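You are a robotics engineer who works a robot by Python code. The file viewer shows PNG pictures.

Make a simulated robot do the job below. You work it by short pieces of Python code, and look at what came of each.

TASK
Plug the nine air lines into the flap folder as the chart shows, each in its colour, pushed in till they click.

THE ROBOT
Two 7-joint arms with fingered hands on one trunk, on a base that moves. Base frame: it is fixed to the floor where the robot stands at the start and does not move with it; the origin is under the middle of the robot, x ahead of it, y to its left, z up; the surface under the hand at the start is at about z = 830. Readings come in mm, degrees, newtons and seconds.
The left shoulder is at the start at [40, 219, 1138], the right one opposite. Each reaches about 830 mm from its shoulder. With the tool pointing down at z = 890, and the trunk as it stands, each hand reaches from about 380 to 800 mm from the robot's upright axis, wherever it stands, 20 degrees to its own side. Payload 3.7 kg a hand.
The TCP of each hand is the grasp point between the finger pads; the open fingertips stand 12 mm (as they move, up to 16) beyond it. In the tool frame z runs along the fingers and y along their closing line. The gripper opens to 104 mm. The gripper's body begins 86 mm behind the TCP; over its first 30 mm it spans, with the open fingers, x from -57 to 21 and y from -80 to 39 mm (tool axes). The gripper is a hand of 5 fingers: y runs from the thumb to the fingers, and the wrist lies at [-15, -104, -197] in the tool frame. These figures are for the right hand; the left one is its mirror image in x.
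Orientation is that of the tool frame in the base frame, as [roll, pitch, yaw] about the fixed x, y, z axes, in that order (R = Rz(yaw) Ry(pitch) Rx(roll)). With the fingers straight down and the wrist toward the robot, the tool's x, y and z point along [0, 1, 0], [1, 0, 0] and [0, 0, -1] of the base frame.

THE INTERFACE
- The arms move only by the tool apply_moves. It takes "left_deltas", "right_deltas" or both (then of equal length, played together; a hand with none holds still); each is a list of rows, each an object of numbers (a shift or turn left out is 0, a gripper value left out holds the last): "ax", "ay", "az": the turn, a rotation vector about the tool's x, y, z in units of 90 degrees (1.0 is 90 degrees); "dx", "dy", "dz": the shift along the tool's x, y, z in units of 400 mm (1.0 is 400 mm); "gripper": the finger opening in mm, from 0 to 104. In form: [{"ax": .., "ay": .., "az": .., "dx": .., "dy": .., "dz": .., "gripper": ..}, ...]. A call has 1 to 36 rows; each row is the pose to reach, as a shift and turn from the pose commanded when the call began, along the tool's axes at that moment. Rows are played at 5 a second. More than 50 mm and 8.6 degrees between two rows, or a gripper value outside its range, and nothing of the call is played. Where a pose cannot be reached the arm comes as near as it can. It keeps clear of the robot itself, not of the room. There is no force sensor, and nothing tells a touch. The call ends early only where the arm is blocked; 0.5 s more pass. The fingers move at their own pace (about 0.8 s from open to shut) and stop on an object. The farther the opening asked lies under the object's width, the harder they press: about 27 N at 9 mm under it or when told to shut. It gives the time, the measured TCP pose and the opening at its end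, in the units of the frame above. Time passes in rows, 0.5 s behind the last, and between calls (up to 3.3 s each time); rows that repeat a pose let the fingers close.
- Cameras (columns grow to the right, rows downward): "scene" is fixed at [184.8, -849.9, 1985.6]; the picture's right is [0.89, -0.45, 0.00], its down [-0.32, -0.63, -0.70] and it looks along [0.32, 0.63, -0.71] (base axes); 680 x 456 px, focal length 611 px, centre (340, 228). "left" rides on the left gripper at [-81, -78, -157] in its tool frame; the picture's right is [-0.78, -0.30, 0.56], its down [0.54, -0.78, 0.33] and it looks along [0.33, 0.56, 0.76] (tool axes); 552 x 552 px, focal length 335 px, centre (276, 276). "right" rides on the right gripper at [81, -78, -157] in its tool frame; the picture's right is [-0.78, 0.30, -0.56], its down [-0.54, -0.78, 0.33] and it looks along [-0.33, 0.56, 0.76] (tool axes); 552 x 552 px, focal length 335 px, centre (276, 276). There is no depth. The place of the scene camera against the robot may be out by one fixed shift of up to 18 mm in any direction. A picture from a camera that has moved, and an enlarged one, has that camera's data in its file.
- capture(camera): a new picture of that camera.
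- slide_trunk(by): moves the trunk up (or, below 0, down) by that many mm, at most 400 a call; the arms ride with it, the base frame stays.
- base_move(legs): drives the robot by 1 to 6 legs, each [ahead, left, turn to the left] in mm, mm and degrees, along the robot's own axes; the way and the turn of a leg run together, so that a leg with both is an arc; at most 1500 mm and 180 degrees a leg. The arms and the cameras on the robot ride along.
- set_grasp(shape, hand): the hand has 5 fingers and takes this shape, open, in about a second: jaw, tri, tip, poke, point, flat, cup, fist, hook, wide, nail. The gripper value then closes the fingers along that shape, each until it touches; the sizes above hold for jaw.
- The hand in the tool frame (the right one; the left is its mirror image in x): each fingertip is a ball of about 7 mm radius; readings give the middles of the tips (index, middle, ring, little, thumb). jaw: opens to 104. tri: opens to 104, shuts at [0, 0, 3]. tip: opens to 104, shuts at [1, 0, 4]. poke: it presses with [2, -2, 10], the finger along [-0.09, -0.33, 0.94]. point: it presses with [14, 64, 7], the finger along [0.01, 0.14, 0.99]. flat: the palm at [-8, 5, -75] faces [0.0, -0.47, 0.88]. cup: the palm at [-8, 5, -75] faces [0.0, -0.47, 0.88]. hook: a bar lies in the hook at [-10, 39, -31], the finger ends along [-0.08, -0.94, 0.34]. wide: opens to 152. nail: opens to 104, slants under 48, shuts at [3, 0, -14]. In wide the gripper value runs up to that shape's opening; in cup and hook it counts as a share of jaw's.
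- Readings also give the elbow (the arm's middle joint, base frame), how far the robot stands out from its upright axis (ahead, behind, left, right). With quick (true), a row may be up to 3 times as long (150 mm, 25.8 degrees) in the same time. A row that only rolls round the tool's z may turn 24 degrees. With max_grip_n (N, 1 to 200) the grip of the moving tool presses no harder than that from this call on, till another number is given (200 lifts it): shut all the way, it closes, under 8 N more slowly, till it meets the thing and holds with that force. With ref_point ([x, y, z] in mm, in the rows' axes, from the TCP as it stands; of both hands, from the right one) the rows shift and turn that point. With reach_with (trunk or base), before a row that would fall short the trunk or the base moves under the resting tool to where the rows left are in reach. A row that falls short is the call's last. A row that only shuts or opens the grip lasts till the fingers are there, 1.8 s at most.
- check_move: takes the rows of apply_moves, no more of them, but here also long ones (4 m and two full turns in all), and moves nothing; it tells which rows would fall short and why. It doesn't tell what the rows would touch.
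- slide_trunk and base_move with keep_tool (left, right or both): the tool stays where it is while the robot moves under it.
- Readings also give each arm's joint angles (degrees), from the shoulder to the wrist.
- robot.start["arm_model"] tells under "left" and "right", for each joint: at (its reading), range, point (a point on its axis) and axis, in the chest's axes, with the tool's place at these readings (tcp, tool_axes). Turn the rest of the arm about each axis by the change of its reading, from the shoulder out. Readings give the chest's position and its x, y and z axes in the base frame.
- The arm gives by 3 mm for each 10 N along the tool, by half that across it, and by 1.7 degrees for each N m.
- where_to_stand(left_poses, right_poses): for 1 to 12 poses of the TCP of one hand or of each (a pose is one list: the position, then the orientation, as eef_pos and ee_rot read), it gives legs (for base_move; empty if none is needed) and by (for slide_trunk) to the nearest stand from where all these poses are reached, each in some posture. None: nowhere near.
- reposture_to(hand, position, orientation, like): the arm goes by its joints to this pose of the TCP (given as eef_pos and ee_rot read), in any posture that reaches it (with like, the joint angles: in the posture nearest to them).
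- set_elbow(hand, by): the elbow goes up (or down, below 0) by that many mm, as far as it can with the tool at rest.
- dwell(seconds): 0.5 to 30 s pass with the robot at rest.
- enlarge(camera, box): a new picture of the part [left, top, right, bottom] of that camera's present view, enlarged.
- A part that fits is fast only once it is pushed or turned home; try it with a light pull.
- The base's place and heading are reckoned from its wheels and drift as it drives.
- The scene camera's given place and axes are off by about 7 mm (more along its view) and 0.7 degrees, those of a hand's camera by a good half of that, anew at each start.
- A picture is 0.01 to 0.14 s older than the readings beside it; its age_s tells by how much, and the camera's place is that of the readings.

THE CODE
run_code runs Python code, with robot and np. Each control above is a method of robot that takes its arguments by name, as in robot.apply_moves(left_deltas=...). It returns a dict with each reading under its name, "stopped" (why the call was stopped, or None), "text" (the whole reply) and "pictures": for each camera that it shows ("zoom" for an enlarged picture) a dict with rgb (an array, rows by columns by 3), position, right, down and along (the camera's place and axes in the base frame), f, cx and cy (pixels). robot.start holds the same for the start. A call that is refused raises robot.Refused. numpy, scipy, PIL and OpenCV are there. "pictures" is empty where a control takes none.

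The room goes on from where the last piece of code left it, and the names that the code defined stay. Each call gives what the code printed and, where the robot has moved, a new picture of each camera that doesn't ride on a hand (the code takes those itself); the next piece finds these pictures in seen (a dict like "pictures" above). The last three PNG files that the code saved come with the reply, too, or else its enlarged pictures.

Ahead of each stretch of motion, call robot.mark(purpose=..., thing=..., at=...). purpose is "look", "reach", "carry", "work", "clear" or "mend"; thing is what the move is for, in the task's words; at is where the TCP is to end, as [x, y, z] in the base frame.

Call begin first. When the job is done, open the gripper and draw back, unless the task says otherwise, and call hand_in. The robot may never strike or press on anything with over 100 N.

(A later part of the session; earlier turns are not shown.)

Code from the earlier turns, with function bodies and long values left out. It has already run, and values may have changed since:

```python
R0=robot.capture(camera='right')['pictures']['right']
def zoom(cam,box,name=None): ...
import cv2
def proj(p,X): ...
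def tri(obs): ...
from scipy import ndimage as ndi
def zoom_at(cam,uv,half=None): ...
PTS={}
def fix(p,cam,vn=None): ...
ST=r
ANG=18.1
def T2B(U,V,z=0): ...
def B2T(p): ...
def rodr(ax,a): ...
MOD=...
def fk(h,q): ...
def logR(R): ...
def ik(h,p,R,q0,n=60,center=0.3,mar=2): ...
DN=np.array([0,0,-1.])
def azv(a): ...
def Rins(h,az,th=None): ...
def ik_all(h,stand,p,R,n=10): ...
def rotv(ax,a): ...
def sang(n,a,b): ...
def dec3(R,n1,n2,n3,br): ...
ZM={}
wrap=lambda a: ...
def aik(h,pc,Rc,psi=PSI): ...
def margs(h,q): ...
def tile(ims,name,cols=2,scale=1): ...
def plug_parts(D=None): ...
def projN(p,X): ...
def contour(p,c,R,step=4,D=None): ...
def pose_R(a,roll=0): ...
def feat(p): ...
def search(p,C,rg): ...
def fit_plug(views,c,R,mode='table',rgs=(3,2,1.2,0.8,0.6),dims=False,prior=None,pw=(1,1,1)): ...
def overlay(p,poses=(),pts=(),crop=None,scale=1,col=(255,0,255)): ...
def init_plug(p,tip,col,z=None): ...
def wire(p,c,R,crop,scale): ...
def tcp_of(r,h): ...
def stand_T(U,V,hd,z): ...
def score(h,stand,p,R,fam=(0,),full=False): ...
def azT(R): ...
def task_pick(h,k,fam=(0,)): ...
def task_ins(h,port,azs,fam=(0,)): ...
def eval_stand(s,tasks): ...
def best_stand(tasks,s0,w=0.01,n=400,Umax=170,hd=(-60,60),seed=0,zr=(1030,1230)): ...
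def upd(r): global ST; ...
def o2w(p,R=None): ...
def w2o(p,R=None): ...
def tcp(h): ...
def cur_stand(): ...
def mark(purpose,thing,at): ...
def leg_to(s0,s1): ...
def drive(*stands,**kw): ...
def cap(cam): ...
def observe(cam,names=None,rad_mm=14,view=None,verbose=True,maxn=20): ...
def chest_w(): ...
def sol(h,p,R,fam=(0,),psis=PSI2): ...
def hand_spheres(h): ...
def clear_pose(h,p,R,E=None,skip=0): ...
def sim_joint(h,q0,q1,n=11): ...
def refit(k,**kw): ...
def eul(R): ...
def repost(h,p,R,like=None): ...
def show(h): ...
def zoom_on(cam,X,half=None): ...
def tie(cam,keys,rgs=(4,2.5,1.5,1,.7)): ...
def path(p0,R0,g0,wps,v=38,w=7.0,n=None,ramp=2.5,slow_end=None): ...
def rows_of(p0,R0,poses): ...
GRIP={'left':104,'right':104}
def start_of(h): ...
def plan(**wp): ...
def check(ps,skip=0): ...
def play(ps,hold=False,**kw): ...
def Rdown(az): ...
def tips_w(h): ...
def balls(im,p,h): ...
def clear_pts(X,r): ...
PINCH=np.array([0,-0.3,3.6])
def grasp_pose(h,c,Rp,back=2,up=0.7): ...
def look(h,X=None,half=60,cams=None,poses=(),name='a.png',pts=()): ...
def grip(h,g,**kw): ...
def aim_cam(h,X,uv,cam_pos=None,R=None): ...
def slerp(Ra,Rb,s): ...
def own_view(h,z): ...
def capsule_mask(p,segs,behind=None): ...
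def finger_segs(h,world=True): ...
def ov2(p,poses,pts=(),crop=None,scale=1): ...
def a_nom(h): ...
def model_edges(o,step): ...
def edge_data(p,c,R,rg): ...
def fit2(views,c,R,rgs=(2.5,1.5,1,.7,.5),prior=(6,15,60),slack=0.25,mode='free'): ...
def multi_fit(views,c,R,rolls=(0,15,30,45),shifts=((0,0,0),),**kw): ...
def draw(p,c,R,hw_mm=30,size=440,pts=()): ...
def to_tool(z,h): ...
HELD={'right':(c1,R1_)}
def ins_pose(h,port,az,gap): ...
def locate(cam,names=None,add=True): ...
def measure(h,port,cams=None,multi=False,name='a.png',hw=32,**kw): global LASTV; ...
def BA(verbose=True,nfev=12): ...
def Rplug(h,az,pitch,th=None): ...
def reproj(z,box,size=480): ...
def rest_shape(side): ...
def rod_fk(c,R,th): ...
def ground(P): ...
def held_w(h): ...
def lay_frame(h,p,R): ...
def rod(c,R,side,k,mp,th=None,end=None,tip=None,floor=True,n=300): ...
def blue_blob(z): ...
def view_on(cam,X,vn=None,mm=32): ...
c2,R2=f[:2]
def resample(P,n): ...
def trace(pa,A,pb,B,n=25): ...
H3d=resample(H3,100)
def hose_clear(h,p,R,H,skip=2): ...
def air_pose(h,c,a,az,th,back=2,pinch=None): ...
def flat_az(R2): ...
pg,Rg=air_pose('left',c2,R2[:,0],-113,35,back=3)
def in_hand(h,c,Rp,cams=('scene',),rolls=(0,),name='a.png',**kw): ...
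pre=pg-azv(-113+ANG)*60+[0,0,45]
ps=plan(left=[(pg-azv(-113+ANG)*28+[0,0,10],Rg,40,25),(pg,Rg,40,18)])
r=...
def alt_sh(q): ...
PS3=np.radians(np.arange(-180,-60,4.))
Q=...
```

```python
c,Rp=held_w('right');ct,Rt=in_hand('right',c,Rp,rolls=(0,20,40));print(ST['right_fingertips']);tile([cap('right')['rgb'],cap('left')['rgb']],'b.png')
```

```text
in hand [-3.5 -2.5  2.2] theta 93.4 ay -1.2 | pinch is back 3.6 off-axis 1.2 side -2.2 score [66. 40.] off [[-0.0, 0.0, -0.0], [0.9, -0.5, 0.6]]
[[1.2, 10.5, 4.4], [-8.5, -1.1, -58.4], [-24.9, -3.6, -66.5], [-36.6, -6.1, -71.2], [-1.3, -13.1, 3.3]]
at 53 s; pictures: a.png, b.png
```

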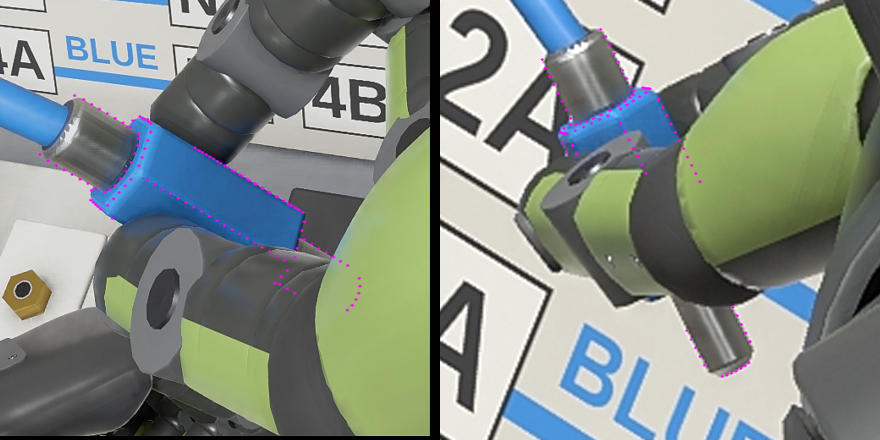

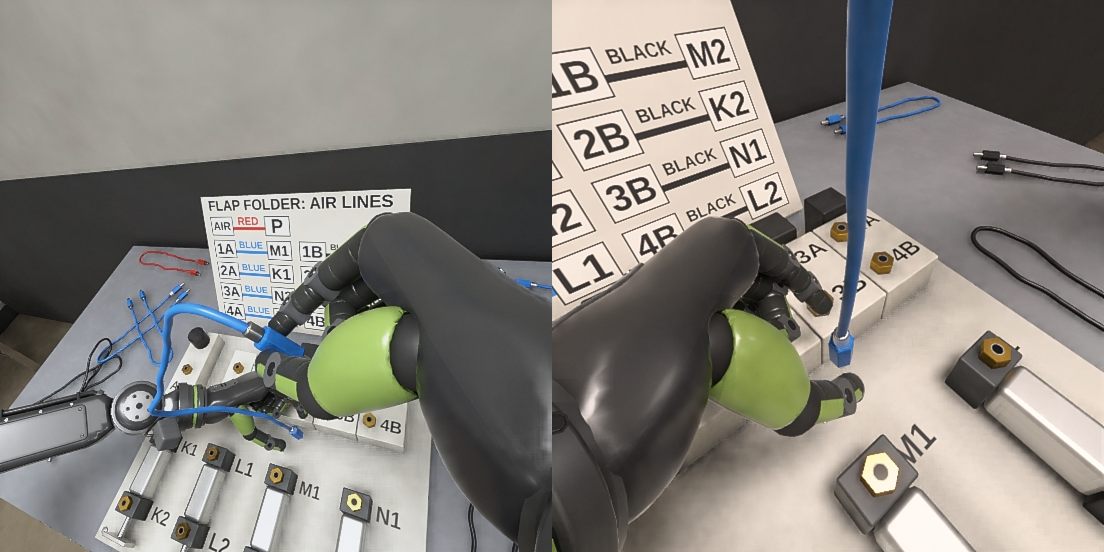

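```python
def joint_path_info(h,q0,q1,H=None,n=13):
    c,Rc=chest_w();out=[];P=[]
    for s in np.linspace(0,1,n):
        p,R,PP,A=fk(h,np.array(q0)*(1-s)+np.array(q1)*s);p=Rc@p+c;R=Rc@R;P.append(p);cl=min(clear_pose(h,p,R,Rc@PP[3]+c).values());out.append((cl,hose_clear(h,p,R,H,0)[0] if H is not None and s>0 else 99))
    P=np.array(P);d=P[-1]-P[0];t=np.clip((P-P[0])@d/(d@d),0,1);dev=np.linalg.norm(P-P[0]-t[:,None]*d,axis=1).max()
    return dict(dev=int(dev),sink=int(min(P[0,2],P[-1,2])-P[:,2].min()),clear=min(o[0] for o in out),hose=min(o[1] for o in out),len=int(np.linalg.norm(np.diff(P,axis=0),axis=1).sum()))
q0=ST['left_joint angles'];res=[]
for U in (520,580):
  for V in (0,80,160):
    for z in (1000,1060):
      p=T2B(U,V,z);s=sol('left',p,Rg,(0,),np.radians([-100,-85,-70,-50]))
      for q in s[0][0]:
        if margs('left',q)>15:
            i=joint_path_info('left',q0,q,H3d-[0,0,10]);res.append((i['dev'],(U,V,z),q.round(),i))
res.sort(key=lambda a:a[0])
for a in res[:6]: print(a)
print()
for a in sorted([a for a in res if a[0]<150],key=lambda a:a[3]['len'])[:6]: print(a)
```

```text
(18, (520, 0, 1060), array([-39., 110.,  44., 108., 148., -47.,  -6.]), {'dev': 18, 'sink': 0, 'clear': 42, 'hose': 29, 'len': 224})
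(67, (520, 160, 1060), array([ 52.,  65., -16.,  79., 116., -95.,  -5.]), {'dev': 67, 'sink': 0, 'clear': 42, 'hose': 81, 'len': 516})
(68, (520, 160, 1060), array([ 72.,  75., -51.,  79., 131., -84., -12.]), {'dev': 68, 'sink': 0, 'clear': 42, 'hose': 83, 'len': 533})
(70, (520, 80, 1060), array([ 46.,  62., -13.,  96., 113., -87.,   8.]), {'dev': 70, 'sink': 0, 'clear': 42, 'hose': 78, 'len': 450})
(74, (520, 80, 1000), array([ 33.,  59.,  -5.,  98., 109., -85.,   3.]), {'dev': 74, 'sink': 0, 'clear': 42, 'hose': 79, 'len': 446})
(76, (520, 80, 1000), array([ 44.,  73., -29.,  98., 123., -71.,  -4.]), {'dev': 76, 'sink': 0, 'clear': 42, 'hose': 78, 'len': 442})

(18, (520, 0, 1060), array([-39., 110.,  44., 108., 148., -47.,  -6.]), {'dev': 18, 'sink': 0, 'clear': 42, 'hose': 29, 'len': 224})
(107, (520, 0, 1000), array([ 35.,  55., -11., 110., 102., -79.,  16.]), {'dev': 107, 'sink': 0, 'clear': 42, 'hose': 77, 'len': 429})
(114, (520, 0, 1000), array([ 48.,  69., -35., 110., 115., -63.,  10.]), {'dev': 114, 'sink': 0, 'clear': 42, 'hose': 78, 'len': 434})
(107, (520, 0, 1060), array([ 48.,  57., -16., 108., 107., -81.,  21.]), {'dev': 107, 'sink': 0, 'clear': 42, 'hose': 78, 'len': 437})
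(76, (520, 80, 1000), array([ 44.,  73., -29.,  98., 123., -71.,  -4.]), {'dev': 76, 'sink': 0, 'clear': 42, 'hose': 78, 'len': 442})
(74, (520, 80, 1000), array([ 33.,  59.,  -5.,  98., 109., -85.,   3.]), {'dev': 74, 'sink': 0, 'clear': 42, 'hose': 79, 'len': 446})
at 53 s; pictures: none, as the robot has not moved
```

```python
p=T2B(545,-25,995);q=sol('left',p,Rg,(0,),np.radians([-55.]))[0][0,0];print(q,joint_path_info('left',q0,q,H3d))
mark('mend','left arm posture',p)
r=repost('left',p,Rg,q);show('right')
lf=cap('left');rf=cap('right');tile([rf['rgb'],lf['rgb']],'b.png');zs2=fix(zoom('scene',[285,205,399,281],'a.png'),'scene')
```

```text
[ 43.1  54.8 -23.3 107.8 101.3 -72.3  16.9] {'dev': 144, 'sink': 0, 'clear': 42, 'hose': 84, 'len': 471}
left t 55.4 tcp [544.8 -23.9 995.4] gap 38.6 q [-58. 114.  48. 108. 149. -34. -16.] elbow [ 229.5  264.9 1204.1] chest z 1139.6
right t 55.4 tcp [ 563.3 -255.7 1290.2] gap 6.6 q [  88.   30.  -26.  114.   73. -100.   96.] elbow [ 501.  -578.2 1149.8] chest z 1139.6
at 56 s; pictures: scene, b.png, a.png
```

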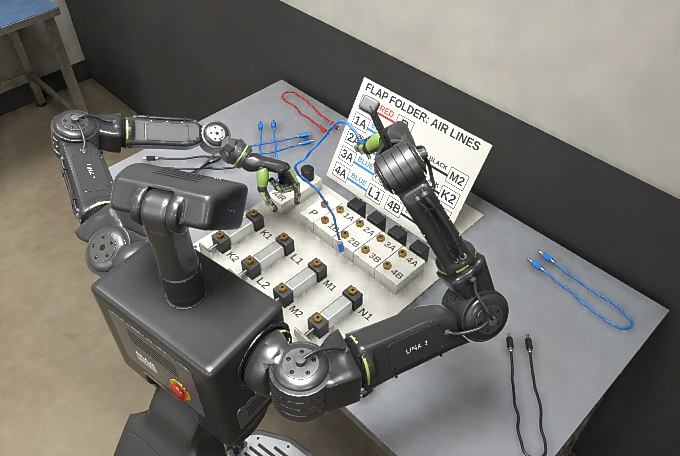

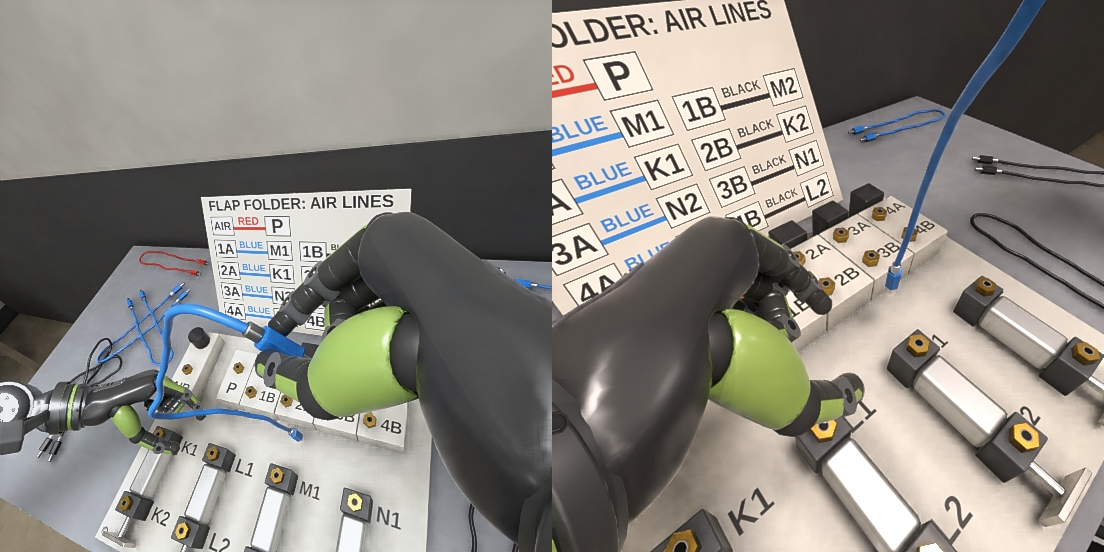

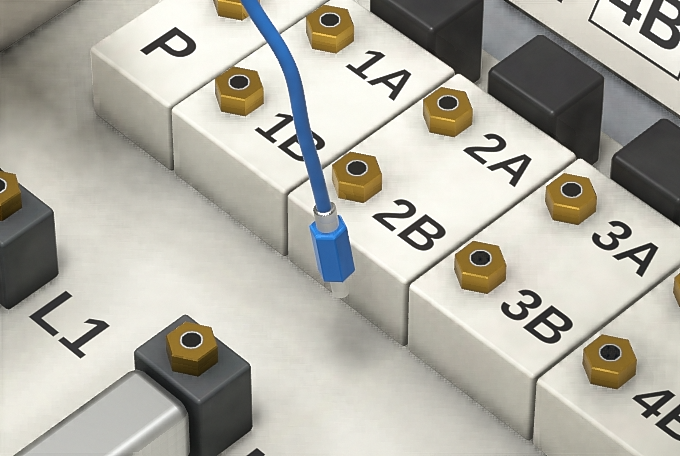

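```python
print(r['text'][:300]);print({k:v for k,v in r.items() if k not in('text','pictures') and 'right' not in k and 'left_' not in k})
p3,R3=air_pose('left',PTS['3A']+[0,0,13],DN,-100,35)
rr=robot.check_move(left_deltas=rows_of(*tcp('left'),[(p3,R3,None)]));print(rr['text']);print([k for k in rr])
po,Ro=w2o(p3,R3);rr=robot.where_to_stand(left_poses=[[*map(float,po),*map(float,eul(Ro))]]);print(rr['text'])
```

```text
time: 55.4
left_eef_pos: [522.5, 146.1, 995.4]
left_ee_rot: [172.6, 38.5, 80.7]
left_finger_gap: 38.6
left_shape: tip
left_fingertips: [[-0.5, 27.2, 4.5], [9.1, -3.5, -46.9], [24.2, -6.9, -54.9], [35.8, -7.4, -62.2], [-0.7, -28.1, 3.2]]
left_joint angles: [-58.2, 114.2, 48.2, 108.3, 149.2, -33.7, -1
{'stopped': None, 'time': 55.4, 'trunk travel left (down, up)': [-375.0, 96.0], 'robot x, y, heading': [206.4, -208.8, 26.1], 'stands out': [514.0, 358.0, 579.0, 442.0], 'chest position': [204.0, -203.0, 1139.6], 'chest axes': [[0.897, 0.4421, -0.0018], [-0.4421, 0.897, -0.0008], [0.0012, 0.0015, 1.0]]}
left hand would fall short: row 1 (row 1: joint 1, 2, 5 at its end (1 is at the shoulder); short by 88.0 mm and 5.0 degrees; another posture of the arm reaches the last pose; with reach_with the robot looks for a place from which the rows are in reach)
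left fingertips at the last pose, as now bent (base frame): [[756.0, 43.0, 897.0], [720.0, 74.0, 934.0], [714.0, 92.0, 931.0], [711.0, 104.0, 930.0], [701.0, 35.0, 898.0]]
['stopped', 'text', 'left hand would fall short', 'left fingertips at the last pose, as now bent (base frame)', 'pictures']
legs: []
by: 0.0
at 56 s; pictures: scene
```

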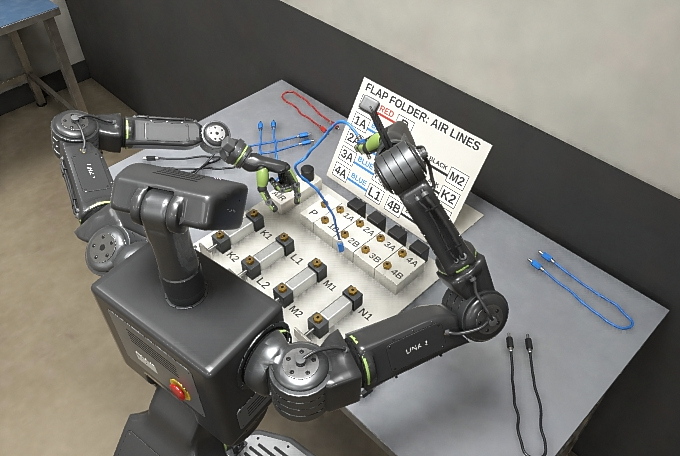

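```python
q0=ST['left_joint angles'];res=[];PS4=np.radians(np.arange(-180,180,5.))
def wound_margin(h,p,R):
    s=sol(h,p,R,(0,1),PS4)
    if s is None: return -99
    Q=s[0];Qa=np.where((Q[...,1]<90)[...,None],alt_sh(Q),Q);return margs(h,Qa).max()
for U in (640,680,720):
  for V in (-60,0,60,120):
    for z in (1000,1060):
      for az in (-113,-130):
        R=air_pose('left',np.zeros(3),DN,az,35)[1];p=T2B(U,V,z);s=sol('left',p,R,(0,),np.radians([-80,-60,-40]))
        if s is None: continue
        wm=wound_margin('left',p,R)
        if wm>-6: continue
        for q in s[0][0]:
          if margs('left',q)>15: i=joint_path_info('left',q0,q,H3d-[0,0,10]);res.append((i['dev'],(U,V,z,az),int(wm),q.round(),i))
res.sort(key=lambda a:a[0])
for a in res[:8]: print(a)
```

```text
(258, (680, 60, 1000, -130), -8, array([ 88.,  32., -79.,  31., 130., -90., -36.]), {'dev': 258, 'sink': 106, 'clear': 11, 'hose': 99, 'len': 651})
(268, (680, 60, 1060, -130), -7, array([ 95.,  30., -81.,  26., 131., -95., -33.]), {'dev': 268, 'sink': 82, 'clear': 41, 'hose': 99, 'len': 672})
(272, (680, 60, 1000, -130), -8, array([ 83.,  30., -57.,  31., 111., -95., -33.]), {'dev': 272, 'sink': 93, 'clear': 30, 'hose': 99, 'len': 677})
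(280, (680, 60, 1060, -130), -7, array([ 91.,  29., -59.,  26., 112., -99., -31.]), {'dev': 280, 'sink': 67, 'clear': 58, 'hose': 99, 'len': 695})
(281, (720, -60, 1000, -130), -14, array([ 88.,  21., -79.,  33., 128., -81., -27.]), {'dev': 281, 'sink': 117, 'clear': -8, 'hose': 99, 'len': 743})
(281, (720, -60, 1060, -130), -14, array([ 95.,  19., -80.,  29., 129., -86., -24.]), {'dev': 281, 'sink': 91, 'clear': 7, 'hose': 99, 'len': 760})
(299, (720, -60, 1000, -130), -14, array([ 83.,  19., -58.,  33., 109., -86., -24.]), {'dev': 299, 'sink': 110, 'clear': 0, 'hose': 99, 'len': 774})
(301, (720, -60, 1060, -130), -14, array([ 90.,  17., -59.,  29., 110., -90., -22.]), {'dev': 301, 'sink': 80, 'clear': 19, 'hose': 99, 'len': 789})
at 56 s; pictures: none, as the robot has not moved
```

```python
res=[]
for U in (420,470,520):
  for V in (60,120,180):
    for z in (1020,1070):
      p=T2B(U,V,z);s=sol('left',p,Rg,(0,),np.radians([-70,-55,-40]))
      for q in s[0][0]:
          if margs('left',q)>12 and q[1]<80: i=joint_path_info('left',q0,q,H3d-[0,0,10]);res.append((i['dev'],(U,V,z),q.round(),i))
res.sort(key=lambda a:a[0]+a[3]['len']*.3)
for a in res[:10]: print(a)
```

```text
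(30, (470, 60, 1020), array([ 14.,  75.,  -0., 110., 122., -69.,   0.]), {'dev': 30, 'sink': 0, 'clear': 108, 'hose': 99, 'len': 165})
(27, (420, 60, 1070), array([  5.,  69.,  25., 117., 120., -82.,  12.]), {'dev': 27, 'sink': 0, 'clear': 108, 'hose': 99, 'len': 183})
(21, (470, 120, 1070), array([ 26.,  70.,   4.,  98., 120., -87.,   1.]), {'dev': 21, 'sink': 0, 'clear': 108, 'hose': 99, 'len': 209})
(32, (470, 60, 1070), array([ 29.,  79., -10., 109., 126., -71.,   4.]), {'dev': 32, 'sink': 0, 'clear': 108, 'hose': 99, 'len': 175})
(27, (470, 120, 1020), array([ 12.,  76.,   3.,  99., 126., -76.,  -9.]), {'dev': 27, 'sink': 0, 'clear': 108, 'hose': 99, 'len': 192})
(34, (420, 60, 1020), array([ -3.,  63.,  26., 118., 115., -81.,   7.]), {'dev': 34, 'sink': 0, 'clear': 108, 'hose': 99, 'len': 180})
(32, (470, 60, 1070), array([ 27.,  67.,   2., 109., 116., -81.,  11.]), {'dev': 32, 'sink': 0, 'clear': 108, 'hose': 99, 'len': 190})
(34, (470, 60, 1020), array([ 16.,  63.,   7., 110., 112., -80.,   6.]), {'dev': 34, 'sink': 0, 'clear': 108, 'hose': 99, 'len': 189})
(22, (470, 120, 1070), array([ 29.,  59.,  12.,  98., 111., -98.,   6.]), {'dev': 22, 'sink': 0, 'clear': 108, 'hose': 99, 'len': 232})
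(32, (420, 60, 1070), array([ 16.,  57.,  24., 117., 113., -94.,  18.]), {'dev': 32, 'sink': 0, 'clear': 108, 'hose': 99, 'len': 200})
at 56 s; pictures: none, as the robot has not moved
```

```python
p=T2B(470,60,1060);q=sol('left',p,Rg,(0,),np.radians([-55.]))[0][0,0];print(q,joint_path_info('left',q0,q,H3d))
mark('mend','left arm posture',p)
r=repost('left',p,Rg,q)
rr=robot.check_move(left_deltas=rows_of(*tcp('left'),[(*air_pose('left',c2,DN,-113,35),None),(p3,R3,None)]));print(rr['text'])
```

```text
[ 24.2  66.6   3.4 109.6 115.5 -81.2  10. ] {'dev': 31, 'sink': 0, 'clear': 108, 'hose': 99, 'len': 188}
left t 59.7 tcp [ 470.1   61.7 1061.3] gap 38.6 q [-59.  92.  68. 110. 137. -60.  -6.] elbow [ 127.7  281.5 1148.6] chest z 1139.0
left hand would fall short: row 2 (row 2: joint 1, 2 at its end (1 is at the shoulder); short by 111.0 mm and 13.0 degrees; another posture of the arm reaches the last pose; with reach_with the robot looks for a place from which the rows are in reach)
left fingertips at the last pose, as now bent (base frame): [[755.0, 42.0, 894.0], [719.0, 74.0, 931.0], [713.0, 91.0, 929.0], [710.0, 104.0, 928.0], [700.0, 35.0, 895.0]]
at 60 s; pictures: scene
```

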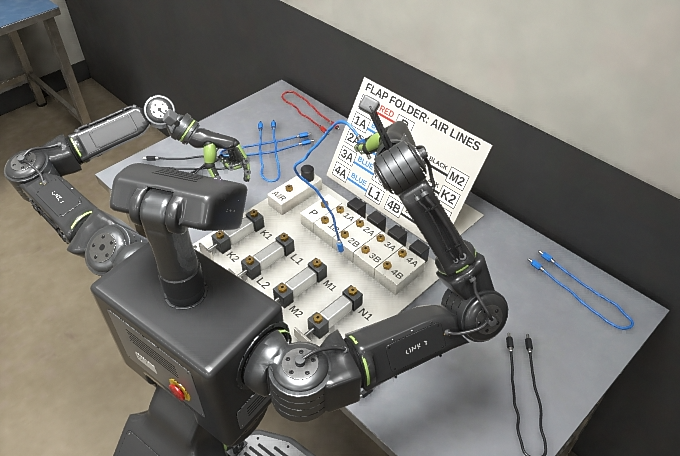

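```python
r=upd(robot.set_elbow(hand='left',by=-150));show('left')
rr=robot.check_move(left_deltas=rows_of(*tcp('left'),[(*air_pose('left',c2,DN,-113,35),None),(p3,R3,None)]));print(rr['text'])
```

```text
left t 64.3 tcp [ 470.    61.4 1060.9] gap 38.6 q [-59.  92.  68. 110. 137. -60.  -6.] elbow [ 127.7  281.5 1148.6] chest z 1139.0
left hand would fall short: row 2 (row 2: joint 1, 2 at its end (1 is at the shoulder); short by 110.0 mm and 13.0 degrees; another posture of the arm reaches the last pose; with reach_with the robot looks for a place from which the rows are in reach)
left fingertips at the last pose, as now bent (base frame): [[755.0, 43.0, 894.0], [719.0, 74.0, 931.0], [713.0, 91.0, 929.0], [711.0, 104.0, 928.0], [700.0, 35.0, 895.0]]
at 65 s; pictures: scene
```

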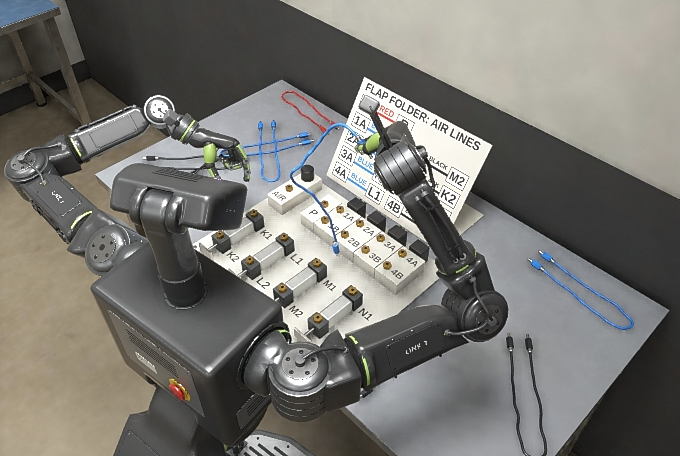

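```python
print(r['text'][:200],ST['right_finger_gap'])
c,Rp=held_w('right');ct,Rt=in_hand('right',c,rodr(tcp('right')[1][:,1],np.radians(-15))@Rp,rolls=(0,20,40),rgs=(4,2.5,1.5,1,.6),prior=(6,40,60));tile([cap('right')['rgb'],cap('left')['rgb']],'b.png')
p0,R0_=tcp('left');pg,Rg=air_pose('left',c2-[0,0,20],DN,-113,35)
for d in [(-40,0,0),(-80,0,0),(-120,0,0),(-60,60,0),(-40,40,-40),(-80,0,-60),(-120,0,-60),(0,60,-60),(0,100,-80),(-60,100,-80),(0,0,-80)]:
    rr=robot.check_move(left_deltas=rows_of(p0,R0_,[(p0+T2B(*d),R0_,None),(pg+T2B(10,60,50),Rg,None),(pg,Rg,None),(p3,R3,None)]));print(d,rr['text'][:110].split('\n')[0])
```

```text
time: 64.3
left_eef_pos: [424.7, 203.6, 1060.9]
left_ee_rot: [172.3, 38.7, 80.6]
left_finger_gap: 38.6
left_shape: tip
left_fingertips: [[-0.5, 27.2, 4.5], [9.1, -3.5, -46.9], [24.2, -6.9, -54.9], [35 7.2
in hand [-3.9 -1.5  3.3] theta 98.8 ay -4.1 | pinch is back 4.0 off-axis -0.3 side -1.2 score [53. 40.] off [[-0.0, 0.0, -0.0], [0.2, -1.0, 0.8]]
(-40, 0, 0) left hand would fall short: row 3, 4 (row 3: joint 1, 2, 5 at its end (1 is at the shoulder); short by 21.0 mm
(-80, 0, 0) every row is in reach
(-120, 0, 0) every row is in reach
(-60, 60, 0) every row is in reach
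(-40, 40, -40) every row is in reach
(-80, 0, -60) every row is in reach
(-120, 0, -60) every row is in reach
(0, 60, -60) left hand would fall short: row 3, 4 (row 3: joint 1, 2, 5 at its end (1 is at the shoulder); short by 21.0 mm
(0, 100, -80) left hand would fall short: row 3, 4 (row 3: joint 1, 2, 5 at its end (1 is at the shoulder); short by 21.0 mm
(-60, 100, -80) every row is in reach
(0, 0, -80) left hand would fall short: row 3, 4 (row 3: joint 1, 2, 5 at its end (1 is at the shoulder); short by 21.0 mm
at 75 s; pictures: scene, a.png, b.png
```

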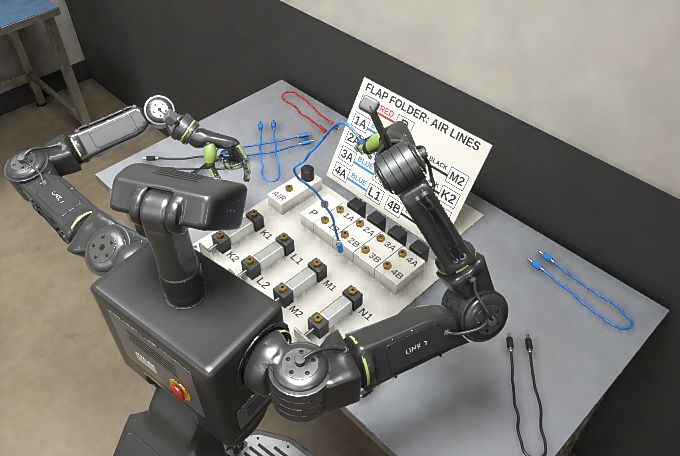

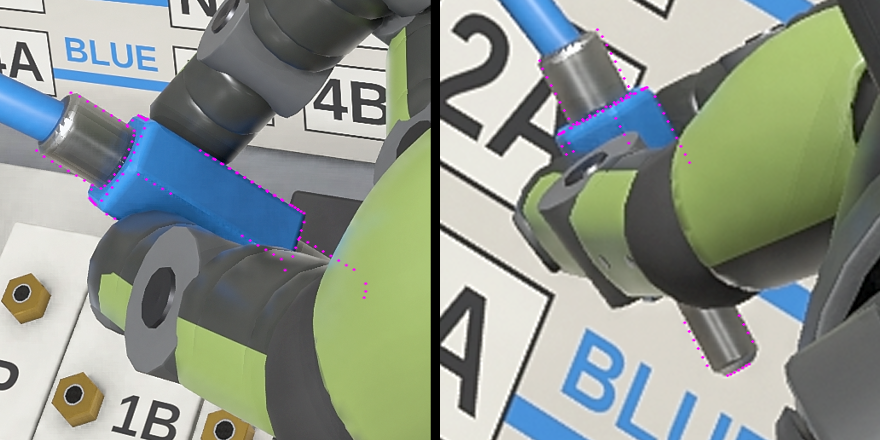

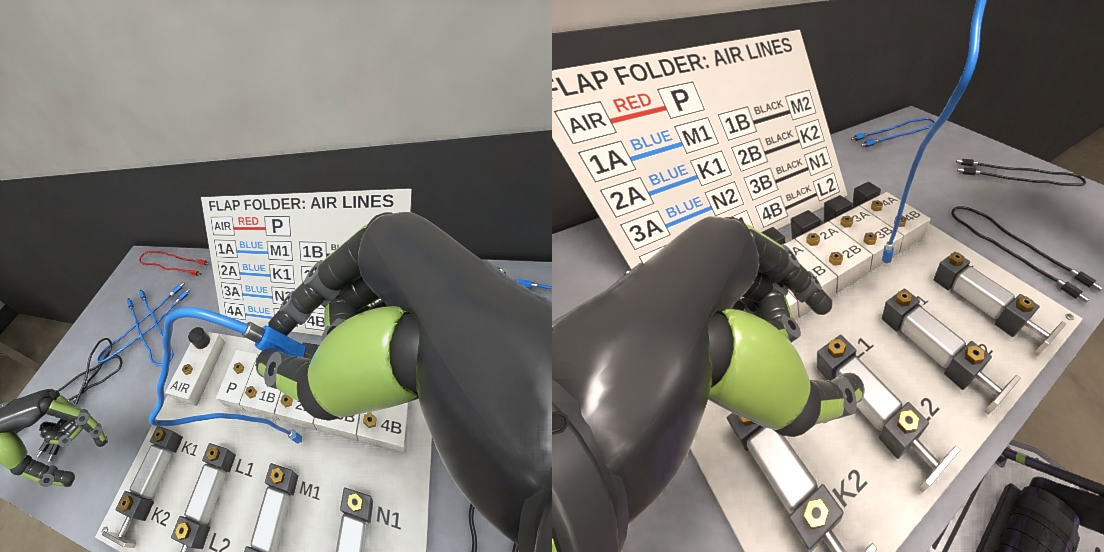

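```python
HELD['right']=(ct,Rt)
pg,Rg=air_pose('left',c2+[0,0,15],DN,-113,35);pr,Rr=tcp('right')
ps=plan(left=[(p0+T2B(-70,25,-35),R0_,40,25),(T2B(520,-20,1000),Rg,40),(pg-azv(-113+ANG)*65+[0,0,25],Rg,40)],right=[(pr+[0,0,40],Rr,0)])
rr=robot.check_move(left_deltas=rows_of(*start_of('left'),ps['left']+[(pg,Rg,None),(p3,R3,None)]));print(rr['text'][:200]);r=check(ps)
if 'every row' in rr['text']:
    mark('reach','free plug of the blue air line',pg);r=play(ps)
```

```text
every row is in reach
left fingertips at the last pose, as now bent (base frame): [[755.0, 43.0, 894.0], [719.0, 74.0, 931.0], [713.0, 91.0, 929.0], [711.0, 104.0, 928.0], [700.0, 35.0, 895.0]]
left 14 rows; min clearance {'table': 129, 'board': 76, 'chart': 187, 'wall': 385}
right 14 rows; min clearance {'table': 447, 'board': 395, 'chart': 414, 'wall': 456}
every row is in reach
left fingertips at the last pose, as now bent (base frame): [[649.0, 100.0, 957.0], [621.0, 139.0, 994.0], [619.0, 157.0, 991.0], [620.0, 170.0, 991.0], [594.0, 105.0, 958.0]]
right fingertips at the last pose, as now bent (base frame): [[620.0, -63.0, 1329.0], [626.0, -120.0, 1358.0], [630.0, -135.0, 1350.0], [631.0, -146.0, 1343.0], [599.0, -71.0, 1328.0]]
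left t 82.4 tcp [625.9 -95.2 960.7] gap 38.6 q [-66. 138.  50.  93. 153. -28. -11.] elbow [ 343.3  196.9 1224.5] chest z 1136.6
   err [-0.8 -1.9 -1.5] [ 0.2  0.1 -0.3]
right t 82.4 tcp [ 561.9 -256.5 1328.9] gap 7.2 q [ 97.  30. -30. 107.  77. -99.  96.] elbow [ 491.9 -581.  1187.9] chest z 1136.6
   err [-1.4 -1.  -1.4] [-0. -0.  0.]
at 83 s; pictures: scene
```

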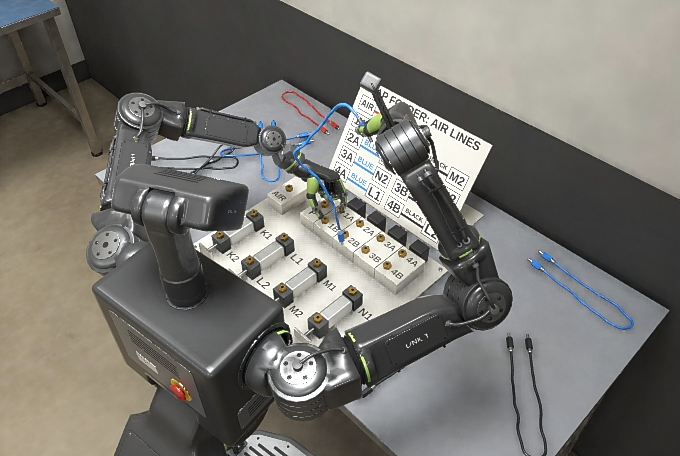

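```python
def reach(h,*poses):
    rr=robot.check_move(**{h+'_deltas':rows_of(*start_of(h),[(p,R,None) for p,R in poses])});t=rr['text'].split('\n')[0];return 'ok' if t.startswith('every') else t[27:135]
print('grasp',reach('left',(pg,Rg)));print('3A',reach('left',(pg,Rg),(p3,R3)))
for az in (-113,-130,-150,-170,-190):
    p,R=air_pose('left',PTS['N2']+[0,0,13],DN,az,35);print(az,'N2',int(wound_margin('left',p,R)),int(score('left',stand_T(*cur_stand()),p,R)),reach('left',(pg,Rg),(p+[0,0,40],R),(p,R)))
```

```text
grasp ok
3A  row 2 (row 2: joint 1, 2 at its end (1 is at the shoulder); short by 101.0 mm and 11.0 degrees; another pos
-113 N2 -5 6  row 2, 3 (row 2: joint 1, 2 at its end (1 is at the shoulder); short by 10.0 mm and 0.0 degrees; another po
-130 N2 -5 15  row 2, 3 (row 2: joint 1, 2 at its end (1 is at the shoulder); short by 9.0 mm and 1.0 degrees; another pos
-150 N2 -7 27  row 2, 3 (row 2: joint 1, 2 at its end (1 is at the shoulder); short by 79.0 mm and 14.0 degrees; another p
-170 N2 -13 40  row 2, 3 (row 2: joint 1, 2, 5 at its end (1 is at the shoulder); short by 134.0 mm and 39.0 degrees; anoth
-190 N2 -19 38  row 2, 3 (row 2: joint 1, 2, 5 at its end (1 is at the shoulder); short by 162.0 mm and 62.0 degrees; anoth
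at 87 s; pictures: scene
```

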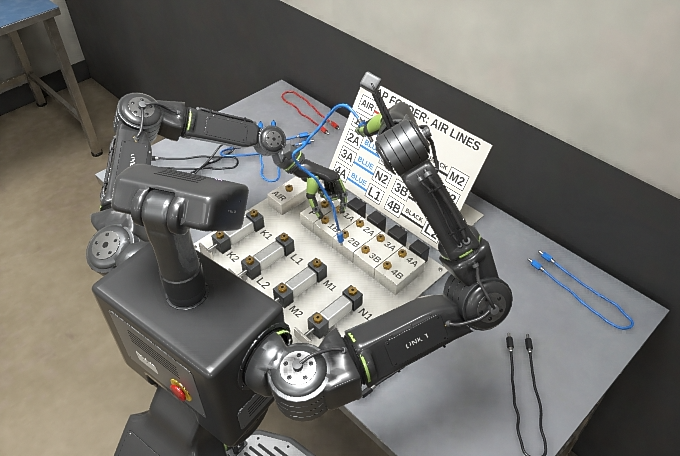

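```python
mark('mend','left arm posture',T2B(380,80,1030))
ps=plan(left=[(T2B(500,10,1020),Rg,40),(T2B(380,80,1030),Rg,40)]);r=check(ps)
r=play(ps)
if ST['left_joint angles'][1]<86:
    r=upd(robot.set_elbow(hand='left',by=-170));show('left')
print(reach('left',(pg+T2B(20,60,25),Rg),(pg,Rg),(p3,R3)))
```

```text
left 11 rows; min clearance {'table': 131, 'board': 78, 'chart': 193, 'wall': 390}
every row is in reach
left fingertips at the last pose, as now bent (base frame): [[360.0, 188.0, 1027.0], [332.0, 227.0, 1063.0], [330.0, 245.0, 1061.0], [330.0, 258.0, 1060.0], [305.0, 193.0, 1027.0]]
left t 90.7 tcp [ 380.    79.7 1029.3] gap 38.8 q [-22.  70.  47. 122. 120. -84.   7.] elbow [  73.1  263.4 1043.3] chest z 1137.1
   err [ 0.  -0.3 -0.7] [-0.  -0.2  0.1]
left t 92.4 tcp [ 379.8   80.2 1029.1] gap 38.8 q [  15.   44.   35.  122.  106. -115.   20.] elbow [180.9 204.6 931.4] chest z 1138.5
ok
at 92 s; pictures: scene
```

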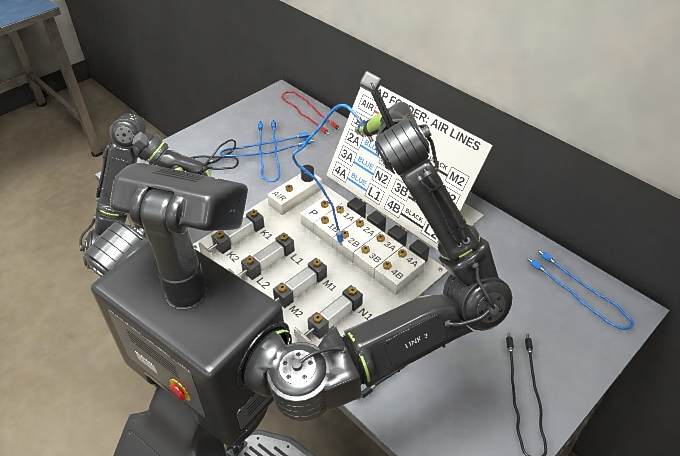

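```python
def sim_ik(h,poses,q=None,sub=3):
    c,Rc=chest_w();q=np.array(ST[h+'_joint angles'] if q is None else q,float);m=MOD[h]['rng'];out=[]
    pp,RR,_,_=fk(h,q)
    for wp in poses:
        p=Rc.T@(wp[0]-c);R=Rc.T@wp[1];p0,R0_=pp,RR;n=max(sub,int(np.linalg.norm(p-p0)/15),int(np.degrees(np.linalg.norm(logR(R@R0_.T)))/3))
        for s in np.arange(1,n+1)/n:
            q,e=ik(h,p0+(p-p0)*s,slerp(R0_,R,s),q,n=4,center=0,mar=1)
        pp,RR,P,_=fk(h,q);out.append((q.copy(),Rc@P[3]+c,e))
    return out
def forecast(h,poses):
    o=sim_ik(h,poses);cl=[]
    for (q,E,e),wp in zip(o,poses):
        w=wp[0]+wp[1]@ZM[h]['wt'];X=np.array([E+(w-E)*s for s in (0,.25,.5,.75)]);cl.append(min(clear_pts(X,np.array([65,55,50,50.])).values()))
    print(h,'forecast q',o[-1][0].round(),'elbow',B2T(o[-1][1]),'min margin',int(min(margs(h,a[0]) for a in o)),'max err',round(max(a[2] for a in o),1),'arm clearance',int(min(cl)));return o
vr=locate('right');rf=cap('right');zs2=fix(zoom('scene',[285,200,399,276]),'scene');zr=fix(zoom_at('right',(296,428)),'right',vr)
def body_blob(z,col='blue',near=None,mm=None,it=None):
    im=np.asarray(z['rgb']).astype(float)
    m={'blue':(im[...,2]-im[...,0]>45),'red':(im[...,0]-im[...,1]>60)&(im[...,0]>1.9*im[...,1]),'black':im.max(2)<70}[col];d=ndi.distance_transform_edt(m);d=ndi.gaussian_filter(d,3)
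    if near is not None:
        yy,xx=np.indices(d.shape);d=d*(np.hypot(xx-near[0],yy-near[1])<mm)
    k=d>0.8*d.max();lab,n=ndi.label(k);k=lab==lab[np.unravel_index(d.argmax(),d.shape)];return np.array(ndi.center_of_mass(k))[::-1]+.5
a=body_blob(zs2);b=body_blob(zr,near=(276,276),mm=140);X,e=tri([(zs2,*a),(zr,*b)]);print(a,b,B2T(X),e)
V3=[view_on('scene',X),view_on('right',X,vr)]
f=multi_fit(V3,X,R2,rolls=(0,20,40),shifts=((0,0,0),(3,0,0),(-3,0,0)),rgs=(3,2,1.2,.7,.5));c2,R2=f[:2];print(B2T(c2),B2T(R2[:,0]).round(2).tolist(),f[2],flat_az(R2))
tile([draw(z,c2+o,R2,size=400) for z,o in zip(V3,f[3])],'a.png',2)
az=min(flat_az(R2),key=lambda a:abs(a+108));pg,Rg=air_pose('left',c2,R2[:,0],az,35,back=3)
ps=plan(left=[(T2B(540,-20,995),Rg,40),(pg-azv(az+ANG)*45+[0,0,15],Rg,40),(pg,Rg,40,18)]);check(ps);o=forecast('left',ps['left']+[(p3,R3)])
```

```text
right sees ['1B', '2B', '4B', 'P', 'K1', 'K2', 'L1', 'L2', 'M1', 'N1', 'AIR'] corr [-0.79, 0.25, 0.55, 0.06, -0.03, -0.13] maxres px 0.04
[328.4 229.3] [285.5 340.4] [ 591.1 -161.7  942.7] [0.5, 0.5]
[ 592.6 -158.6  944.2] [0.08, -0.12, -0.99] [100.02582037084552, 85.01035635186246] [-171, -111, -51, 9, 69, 129]
left 14 rows; min clearance {'table': 116, 'board': 67, 'chart': 204, 'wall': 407}
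every row is in reach
left fingertips at the last pose, as now bent (base frame): [[637.0, 31.0, 952.0], [605.0, 72.0, 981.0], [603.0, 90.0, 977.0], [603.0, 103.0, 975.0], [583.0, 35.0, 946.0]]
left forecast q [ 45.   6. -24.  80.  47. -75.  22.] elbow [370.4  25.2 928.7] min margin 1 max err 0.0 arm clearance -8
at 92 s; pictures: scene, a.png
```

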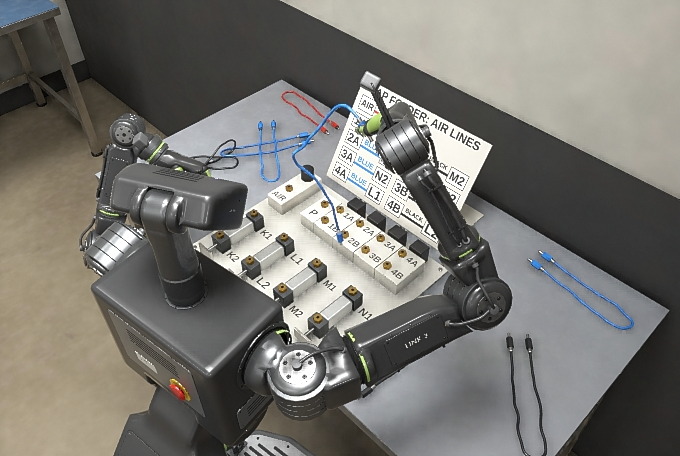

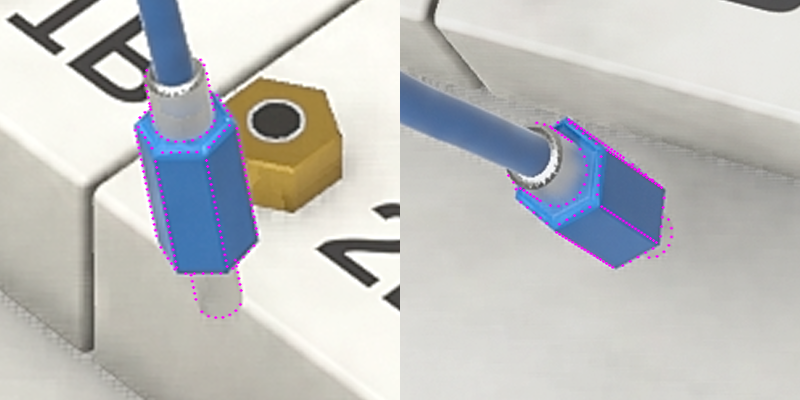

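```python
o=forecast('left',ps['left'])
mark('reach','free plug of the blue air line',pg);r=play(ps);ct,Rt=in_hand('left',c2,R2)
```

```text
left forecast q [ 33.  16. -15. 106.  64. -84.  20.] elbow [310.7  74.1 894.2] min margin 1 max err 0.0 arm clearance -3
left t 95.5 tcp [ 594.1 -157.3  951.7] gap 38.8 q [ 36.  24. -23. 107.  69. -76.  25.] elbow [310.1 116.4 918.4] chest z 1138.5
   err [ 0.9 -1.2  1.7] [ 0.2 -0.1  0.1]
in hand [ 2.  -1.4  8.4] theta 34.0 ay 0.3 | pinch is back 5.1 off-axis 1.0 side -1.1 score [92. 84.] off [[-0.0, -0.0, 0.0], [0.2, 0.6, -1.1]]
at 97 s; pictures: scene, a.png
```

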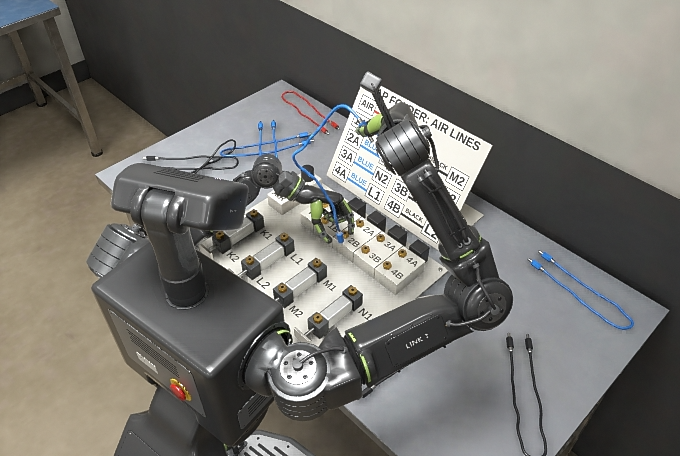

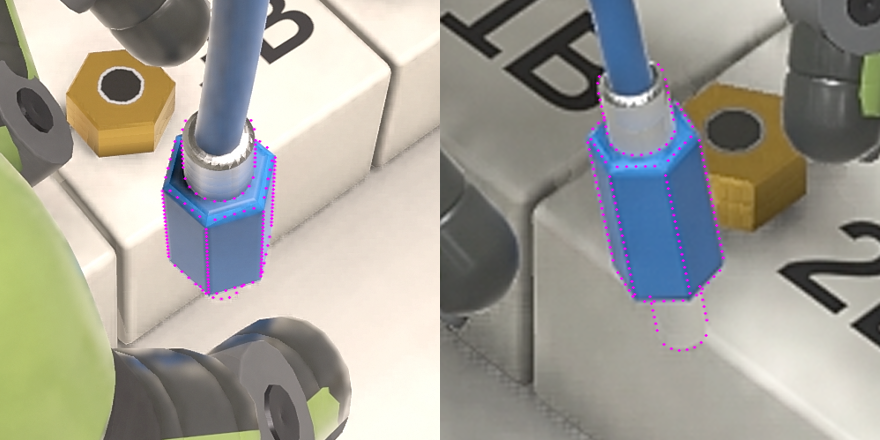

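```python
def centre_and_pinch(h,ct,Rt,back=2.5):
    p,R=tcp(h);d=ct-Rt[:,0]*back-PINCH
    ps={h:[(p+R@d,R,GRIP[h])]+[(p+R@d,R,0)]} if np.linalg.norm(d)>1 else {h:[(p,R,0)]}
    r=play(ps);T=np.array(ST[h+'_fingertips']);print('   tips',T[0],T[4]);HELD[h]=(PINCH+Rt[:,0]*back,Rt);return r
r=centre_and_pinch('left',ct,Rt)
mark('carry','blue air line to 3A',PTS['3A']+[0,0,20])
r=upd(robot.set_elbow(hand='left',by=110));show('left')
HELD['left']=in_hand('left',*held_w('left'),rolls=(0,15,-15))
```

```text
left t 102.3 tcp [ 591.8 -158.6  949.6] gap 0.0 q [ 36.  25. -23. 108.  68. -75.  25.] elbow [308.2 112.2 914.6] chest z 1138.5
   err [-1.1 -0.4  0.5] [0. 0. 0.]
   tips [-1.5  3.9  3.9] [  0.2 -10.3   2.9]
left t 103.9 tcp [ 591.7 -158.2  949.7] gap 0.0 q [ 56.  45. -57. 108.  84. -48.  32.] elbow [ 312.2  205.5 1019.8] chest z 1139.0
in hand [2.5 2.1 3.6] theta 34.9 ay -7.2 | pinch is back 1.1 off-axis -2.0 side 2.4 score [ 6. 14.] off [[0.0, -0.0, 0.0], [-0.0, 0.1, -0.1]]
at 104 s; pictures: scene, a.png
```

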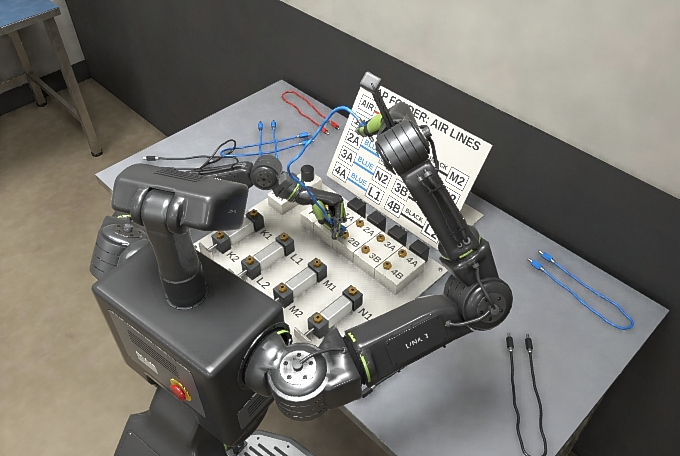

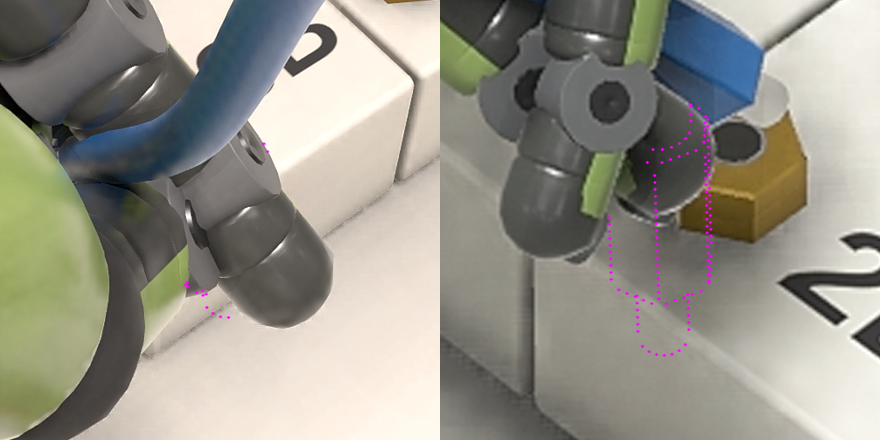

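```python
print(ST['left_fingertips'])
tile([cap('right')['rgb'],cap('left')['rgb']],'b.png');zoom('scene',[280,170,394,246],'a.png')
```

```text
[[-4.6, -12.4, -3.5], [9.2, -2.2, -57.4], [24.8, -5.5, -65.3], [37.0, -5.7, -70.1], [5.8, 5.8, -3.2]]
at 104 s; pictures: b.png, a.png
```

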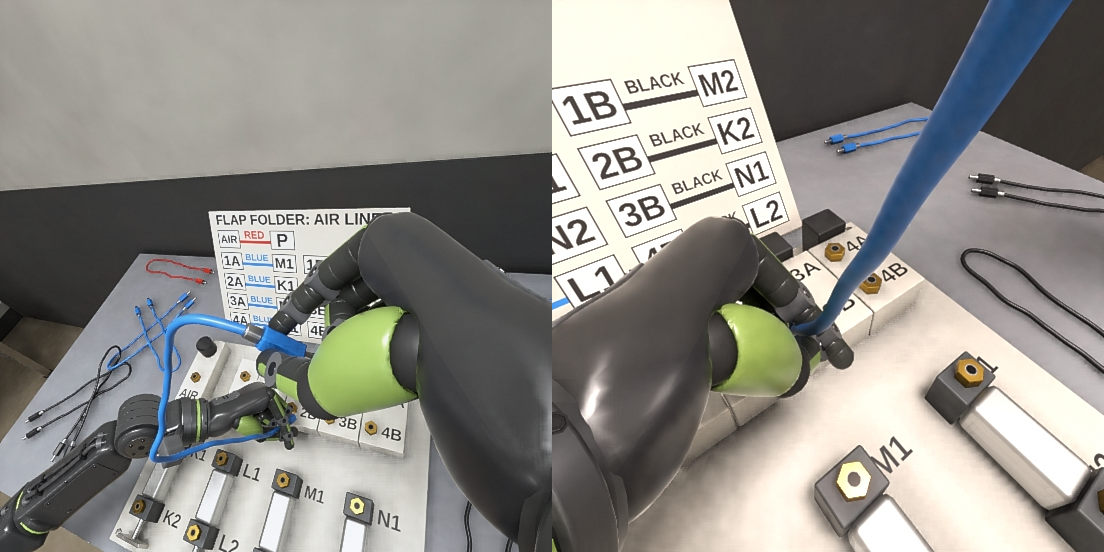

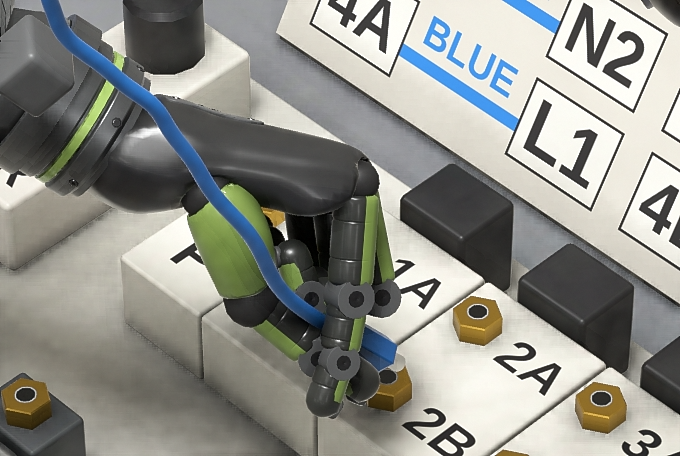

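```python
mark('mend','free plug of the blue air line',tcp('left')[0])
r=grip('left',36)
```

```text
left t 105.3 tcp [ 591.8 -158.3  949.6] gap 35.1 q [ 56.  45. -57. 108.  84. -48.  32.] elbow [ 312.2  205.5 1019.8] chest z 1139.1
   tips [0.0, 25.3, 3.8] [-0.8, -25.7, 3.6]
at 105 s; pictures: scene
```

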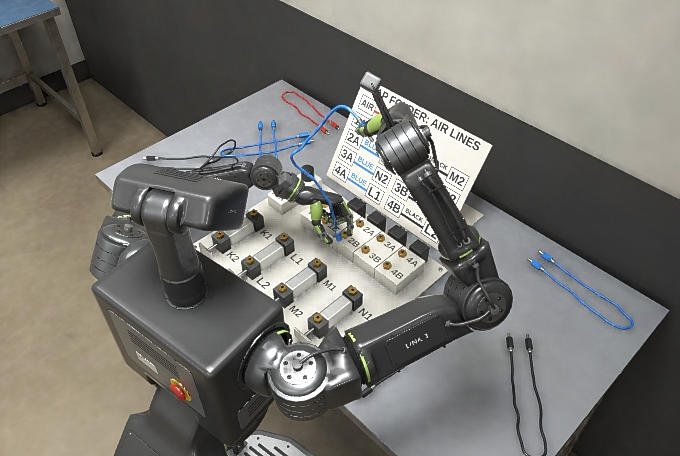

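```python
print(ST['left_fingertips'])
def tipcheck(h,name='b.png',cams=('scene',)):
    T=np.array(ST[h+'_fingertips'])[[0,4]];zo=own_view(h,zoom_at(h,proj(own_view(h,R0),T.mean(0)),64));ims=[]
    for z in [zo]+[to_tool(view_on(c,tips_w(h).mean(0)),h) for c in cams]:
        im=overlay(z)
        for X in T:
            u=proj(z,X);rr=7*z['f']/((X-z['position'])@z['along']);cv2.circle(im,(int(u[0]*4),int(u[1]*4)),int(rr*4),(255,255,0),1,cv2.LINE_AA,2)
        ims.append(im)
    tile(ims,name,len(ims))
tipcheck('left');ct,Rt=in_hand('left',c2,R2,rolls=(0,20,40),rgs=(4,2.5,1.5,1,.6))
```

```text
[[0.0, 25.3, 3.8], [9.5, -3.7, -46.6], [24.6, -7.2, -55.3], [36.0, -8.2, -63.9], [-0.8, -25.7, 3.6]]
in hand [ 2.5 -0.1  9. ] theta 34.2 ay 0.3 | pinch is back 5.8 off-axis 1.0 side 0.2 score [87. 86.] off [[-0.0, 0.0, 0.0], [0.3, -1.1, -0.2]]
at 107 s; pictures: b.png, a.png
```

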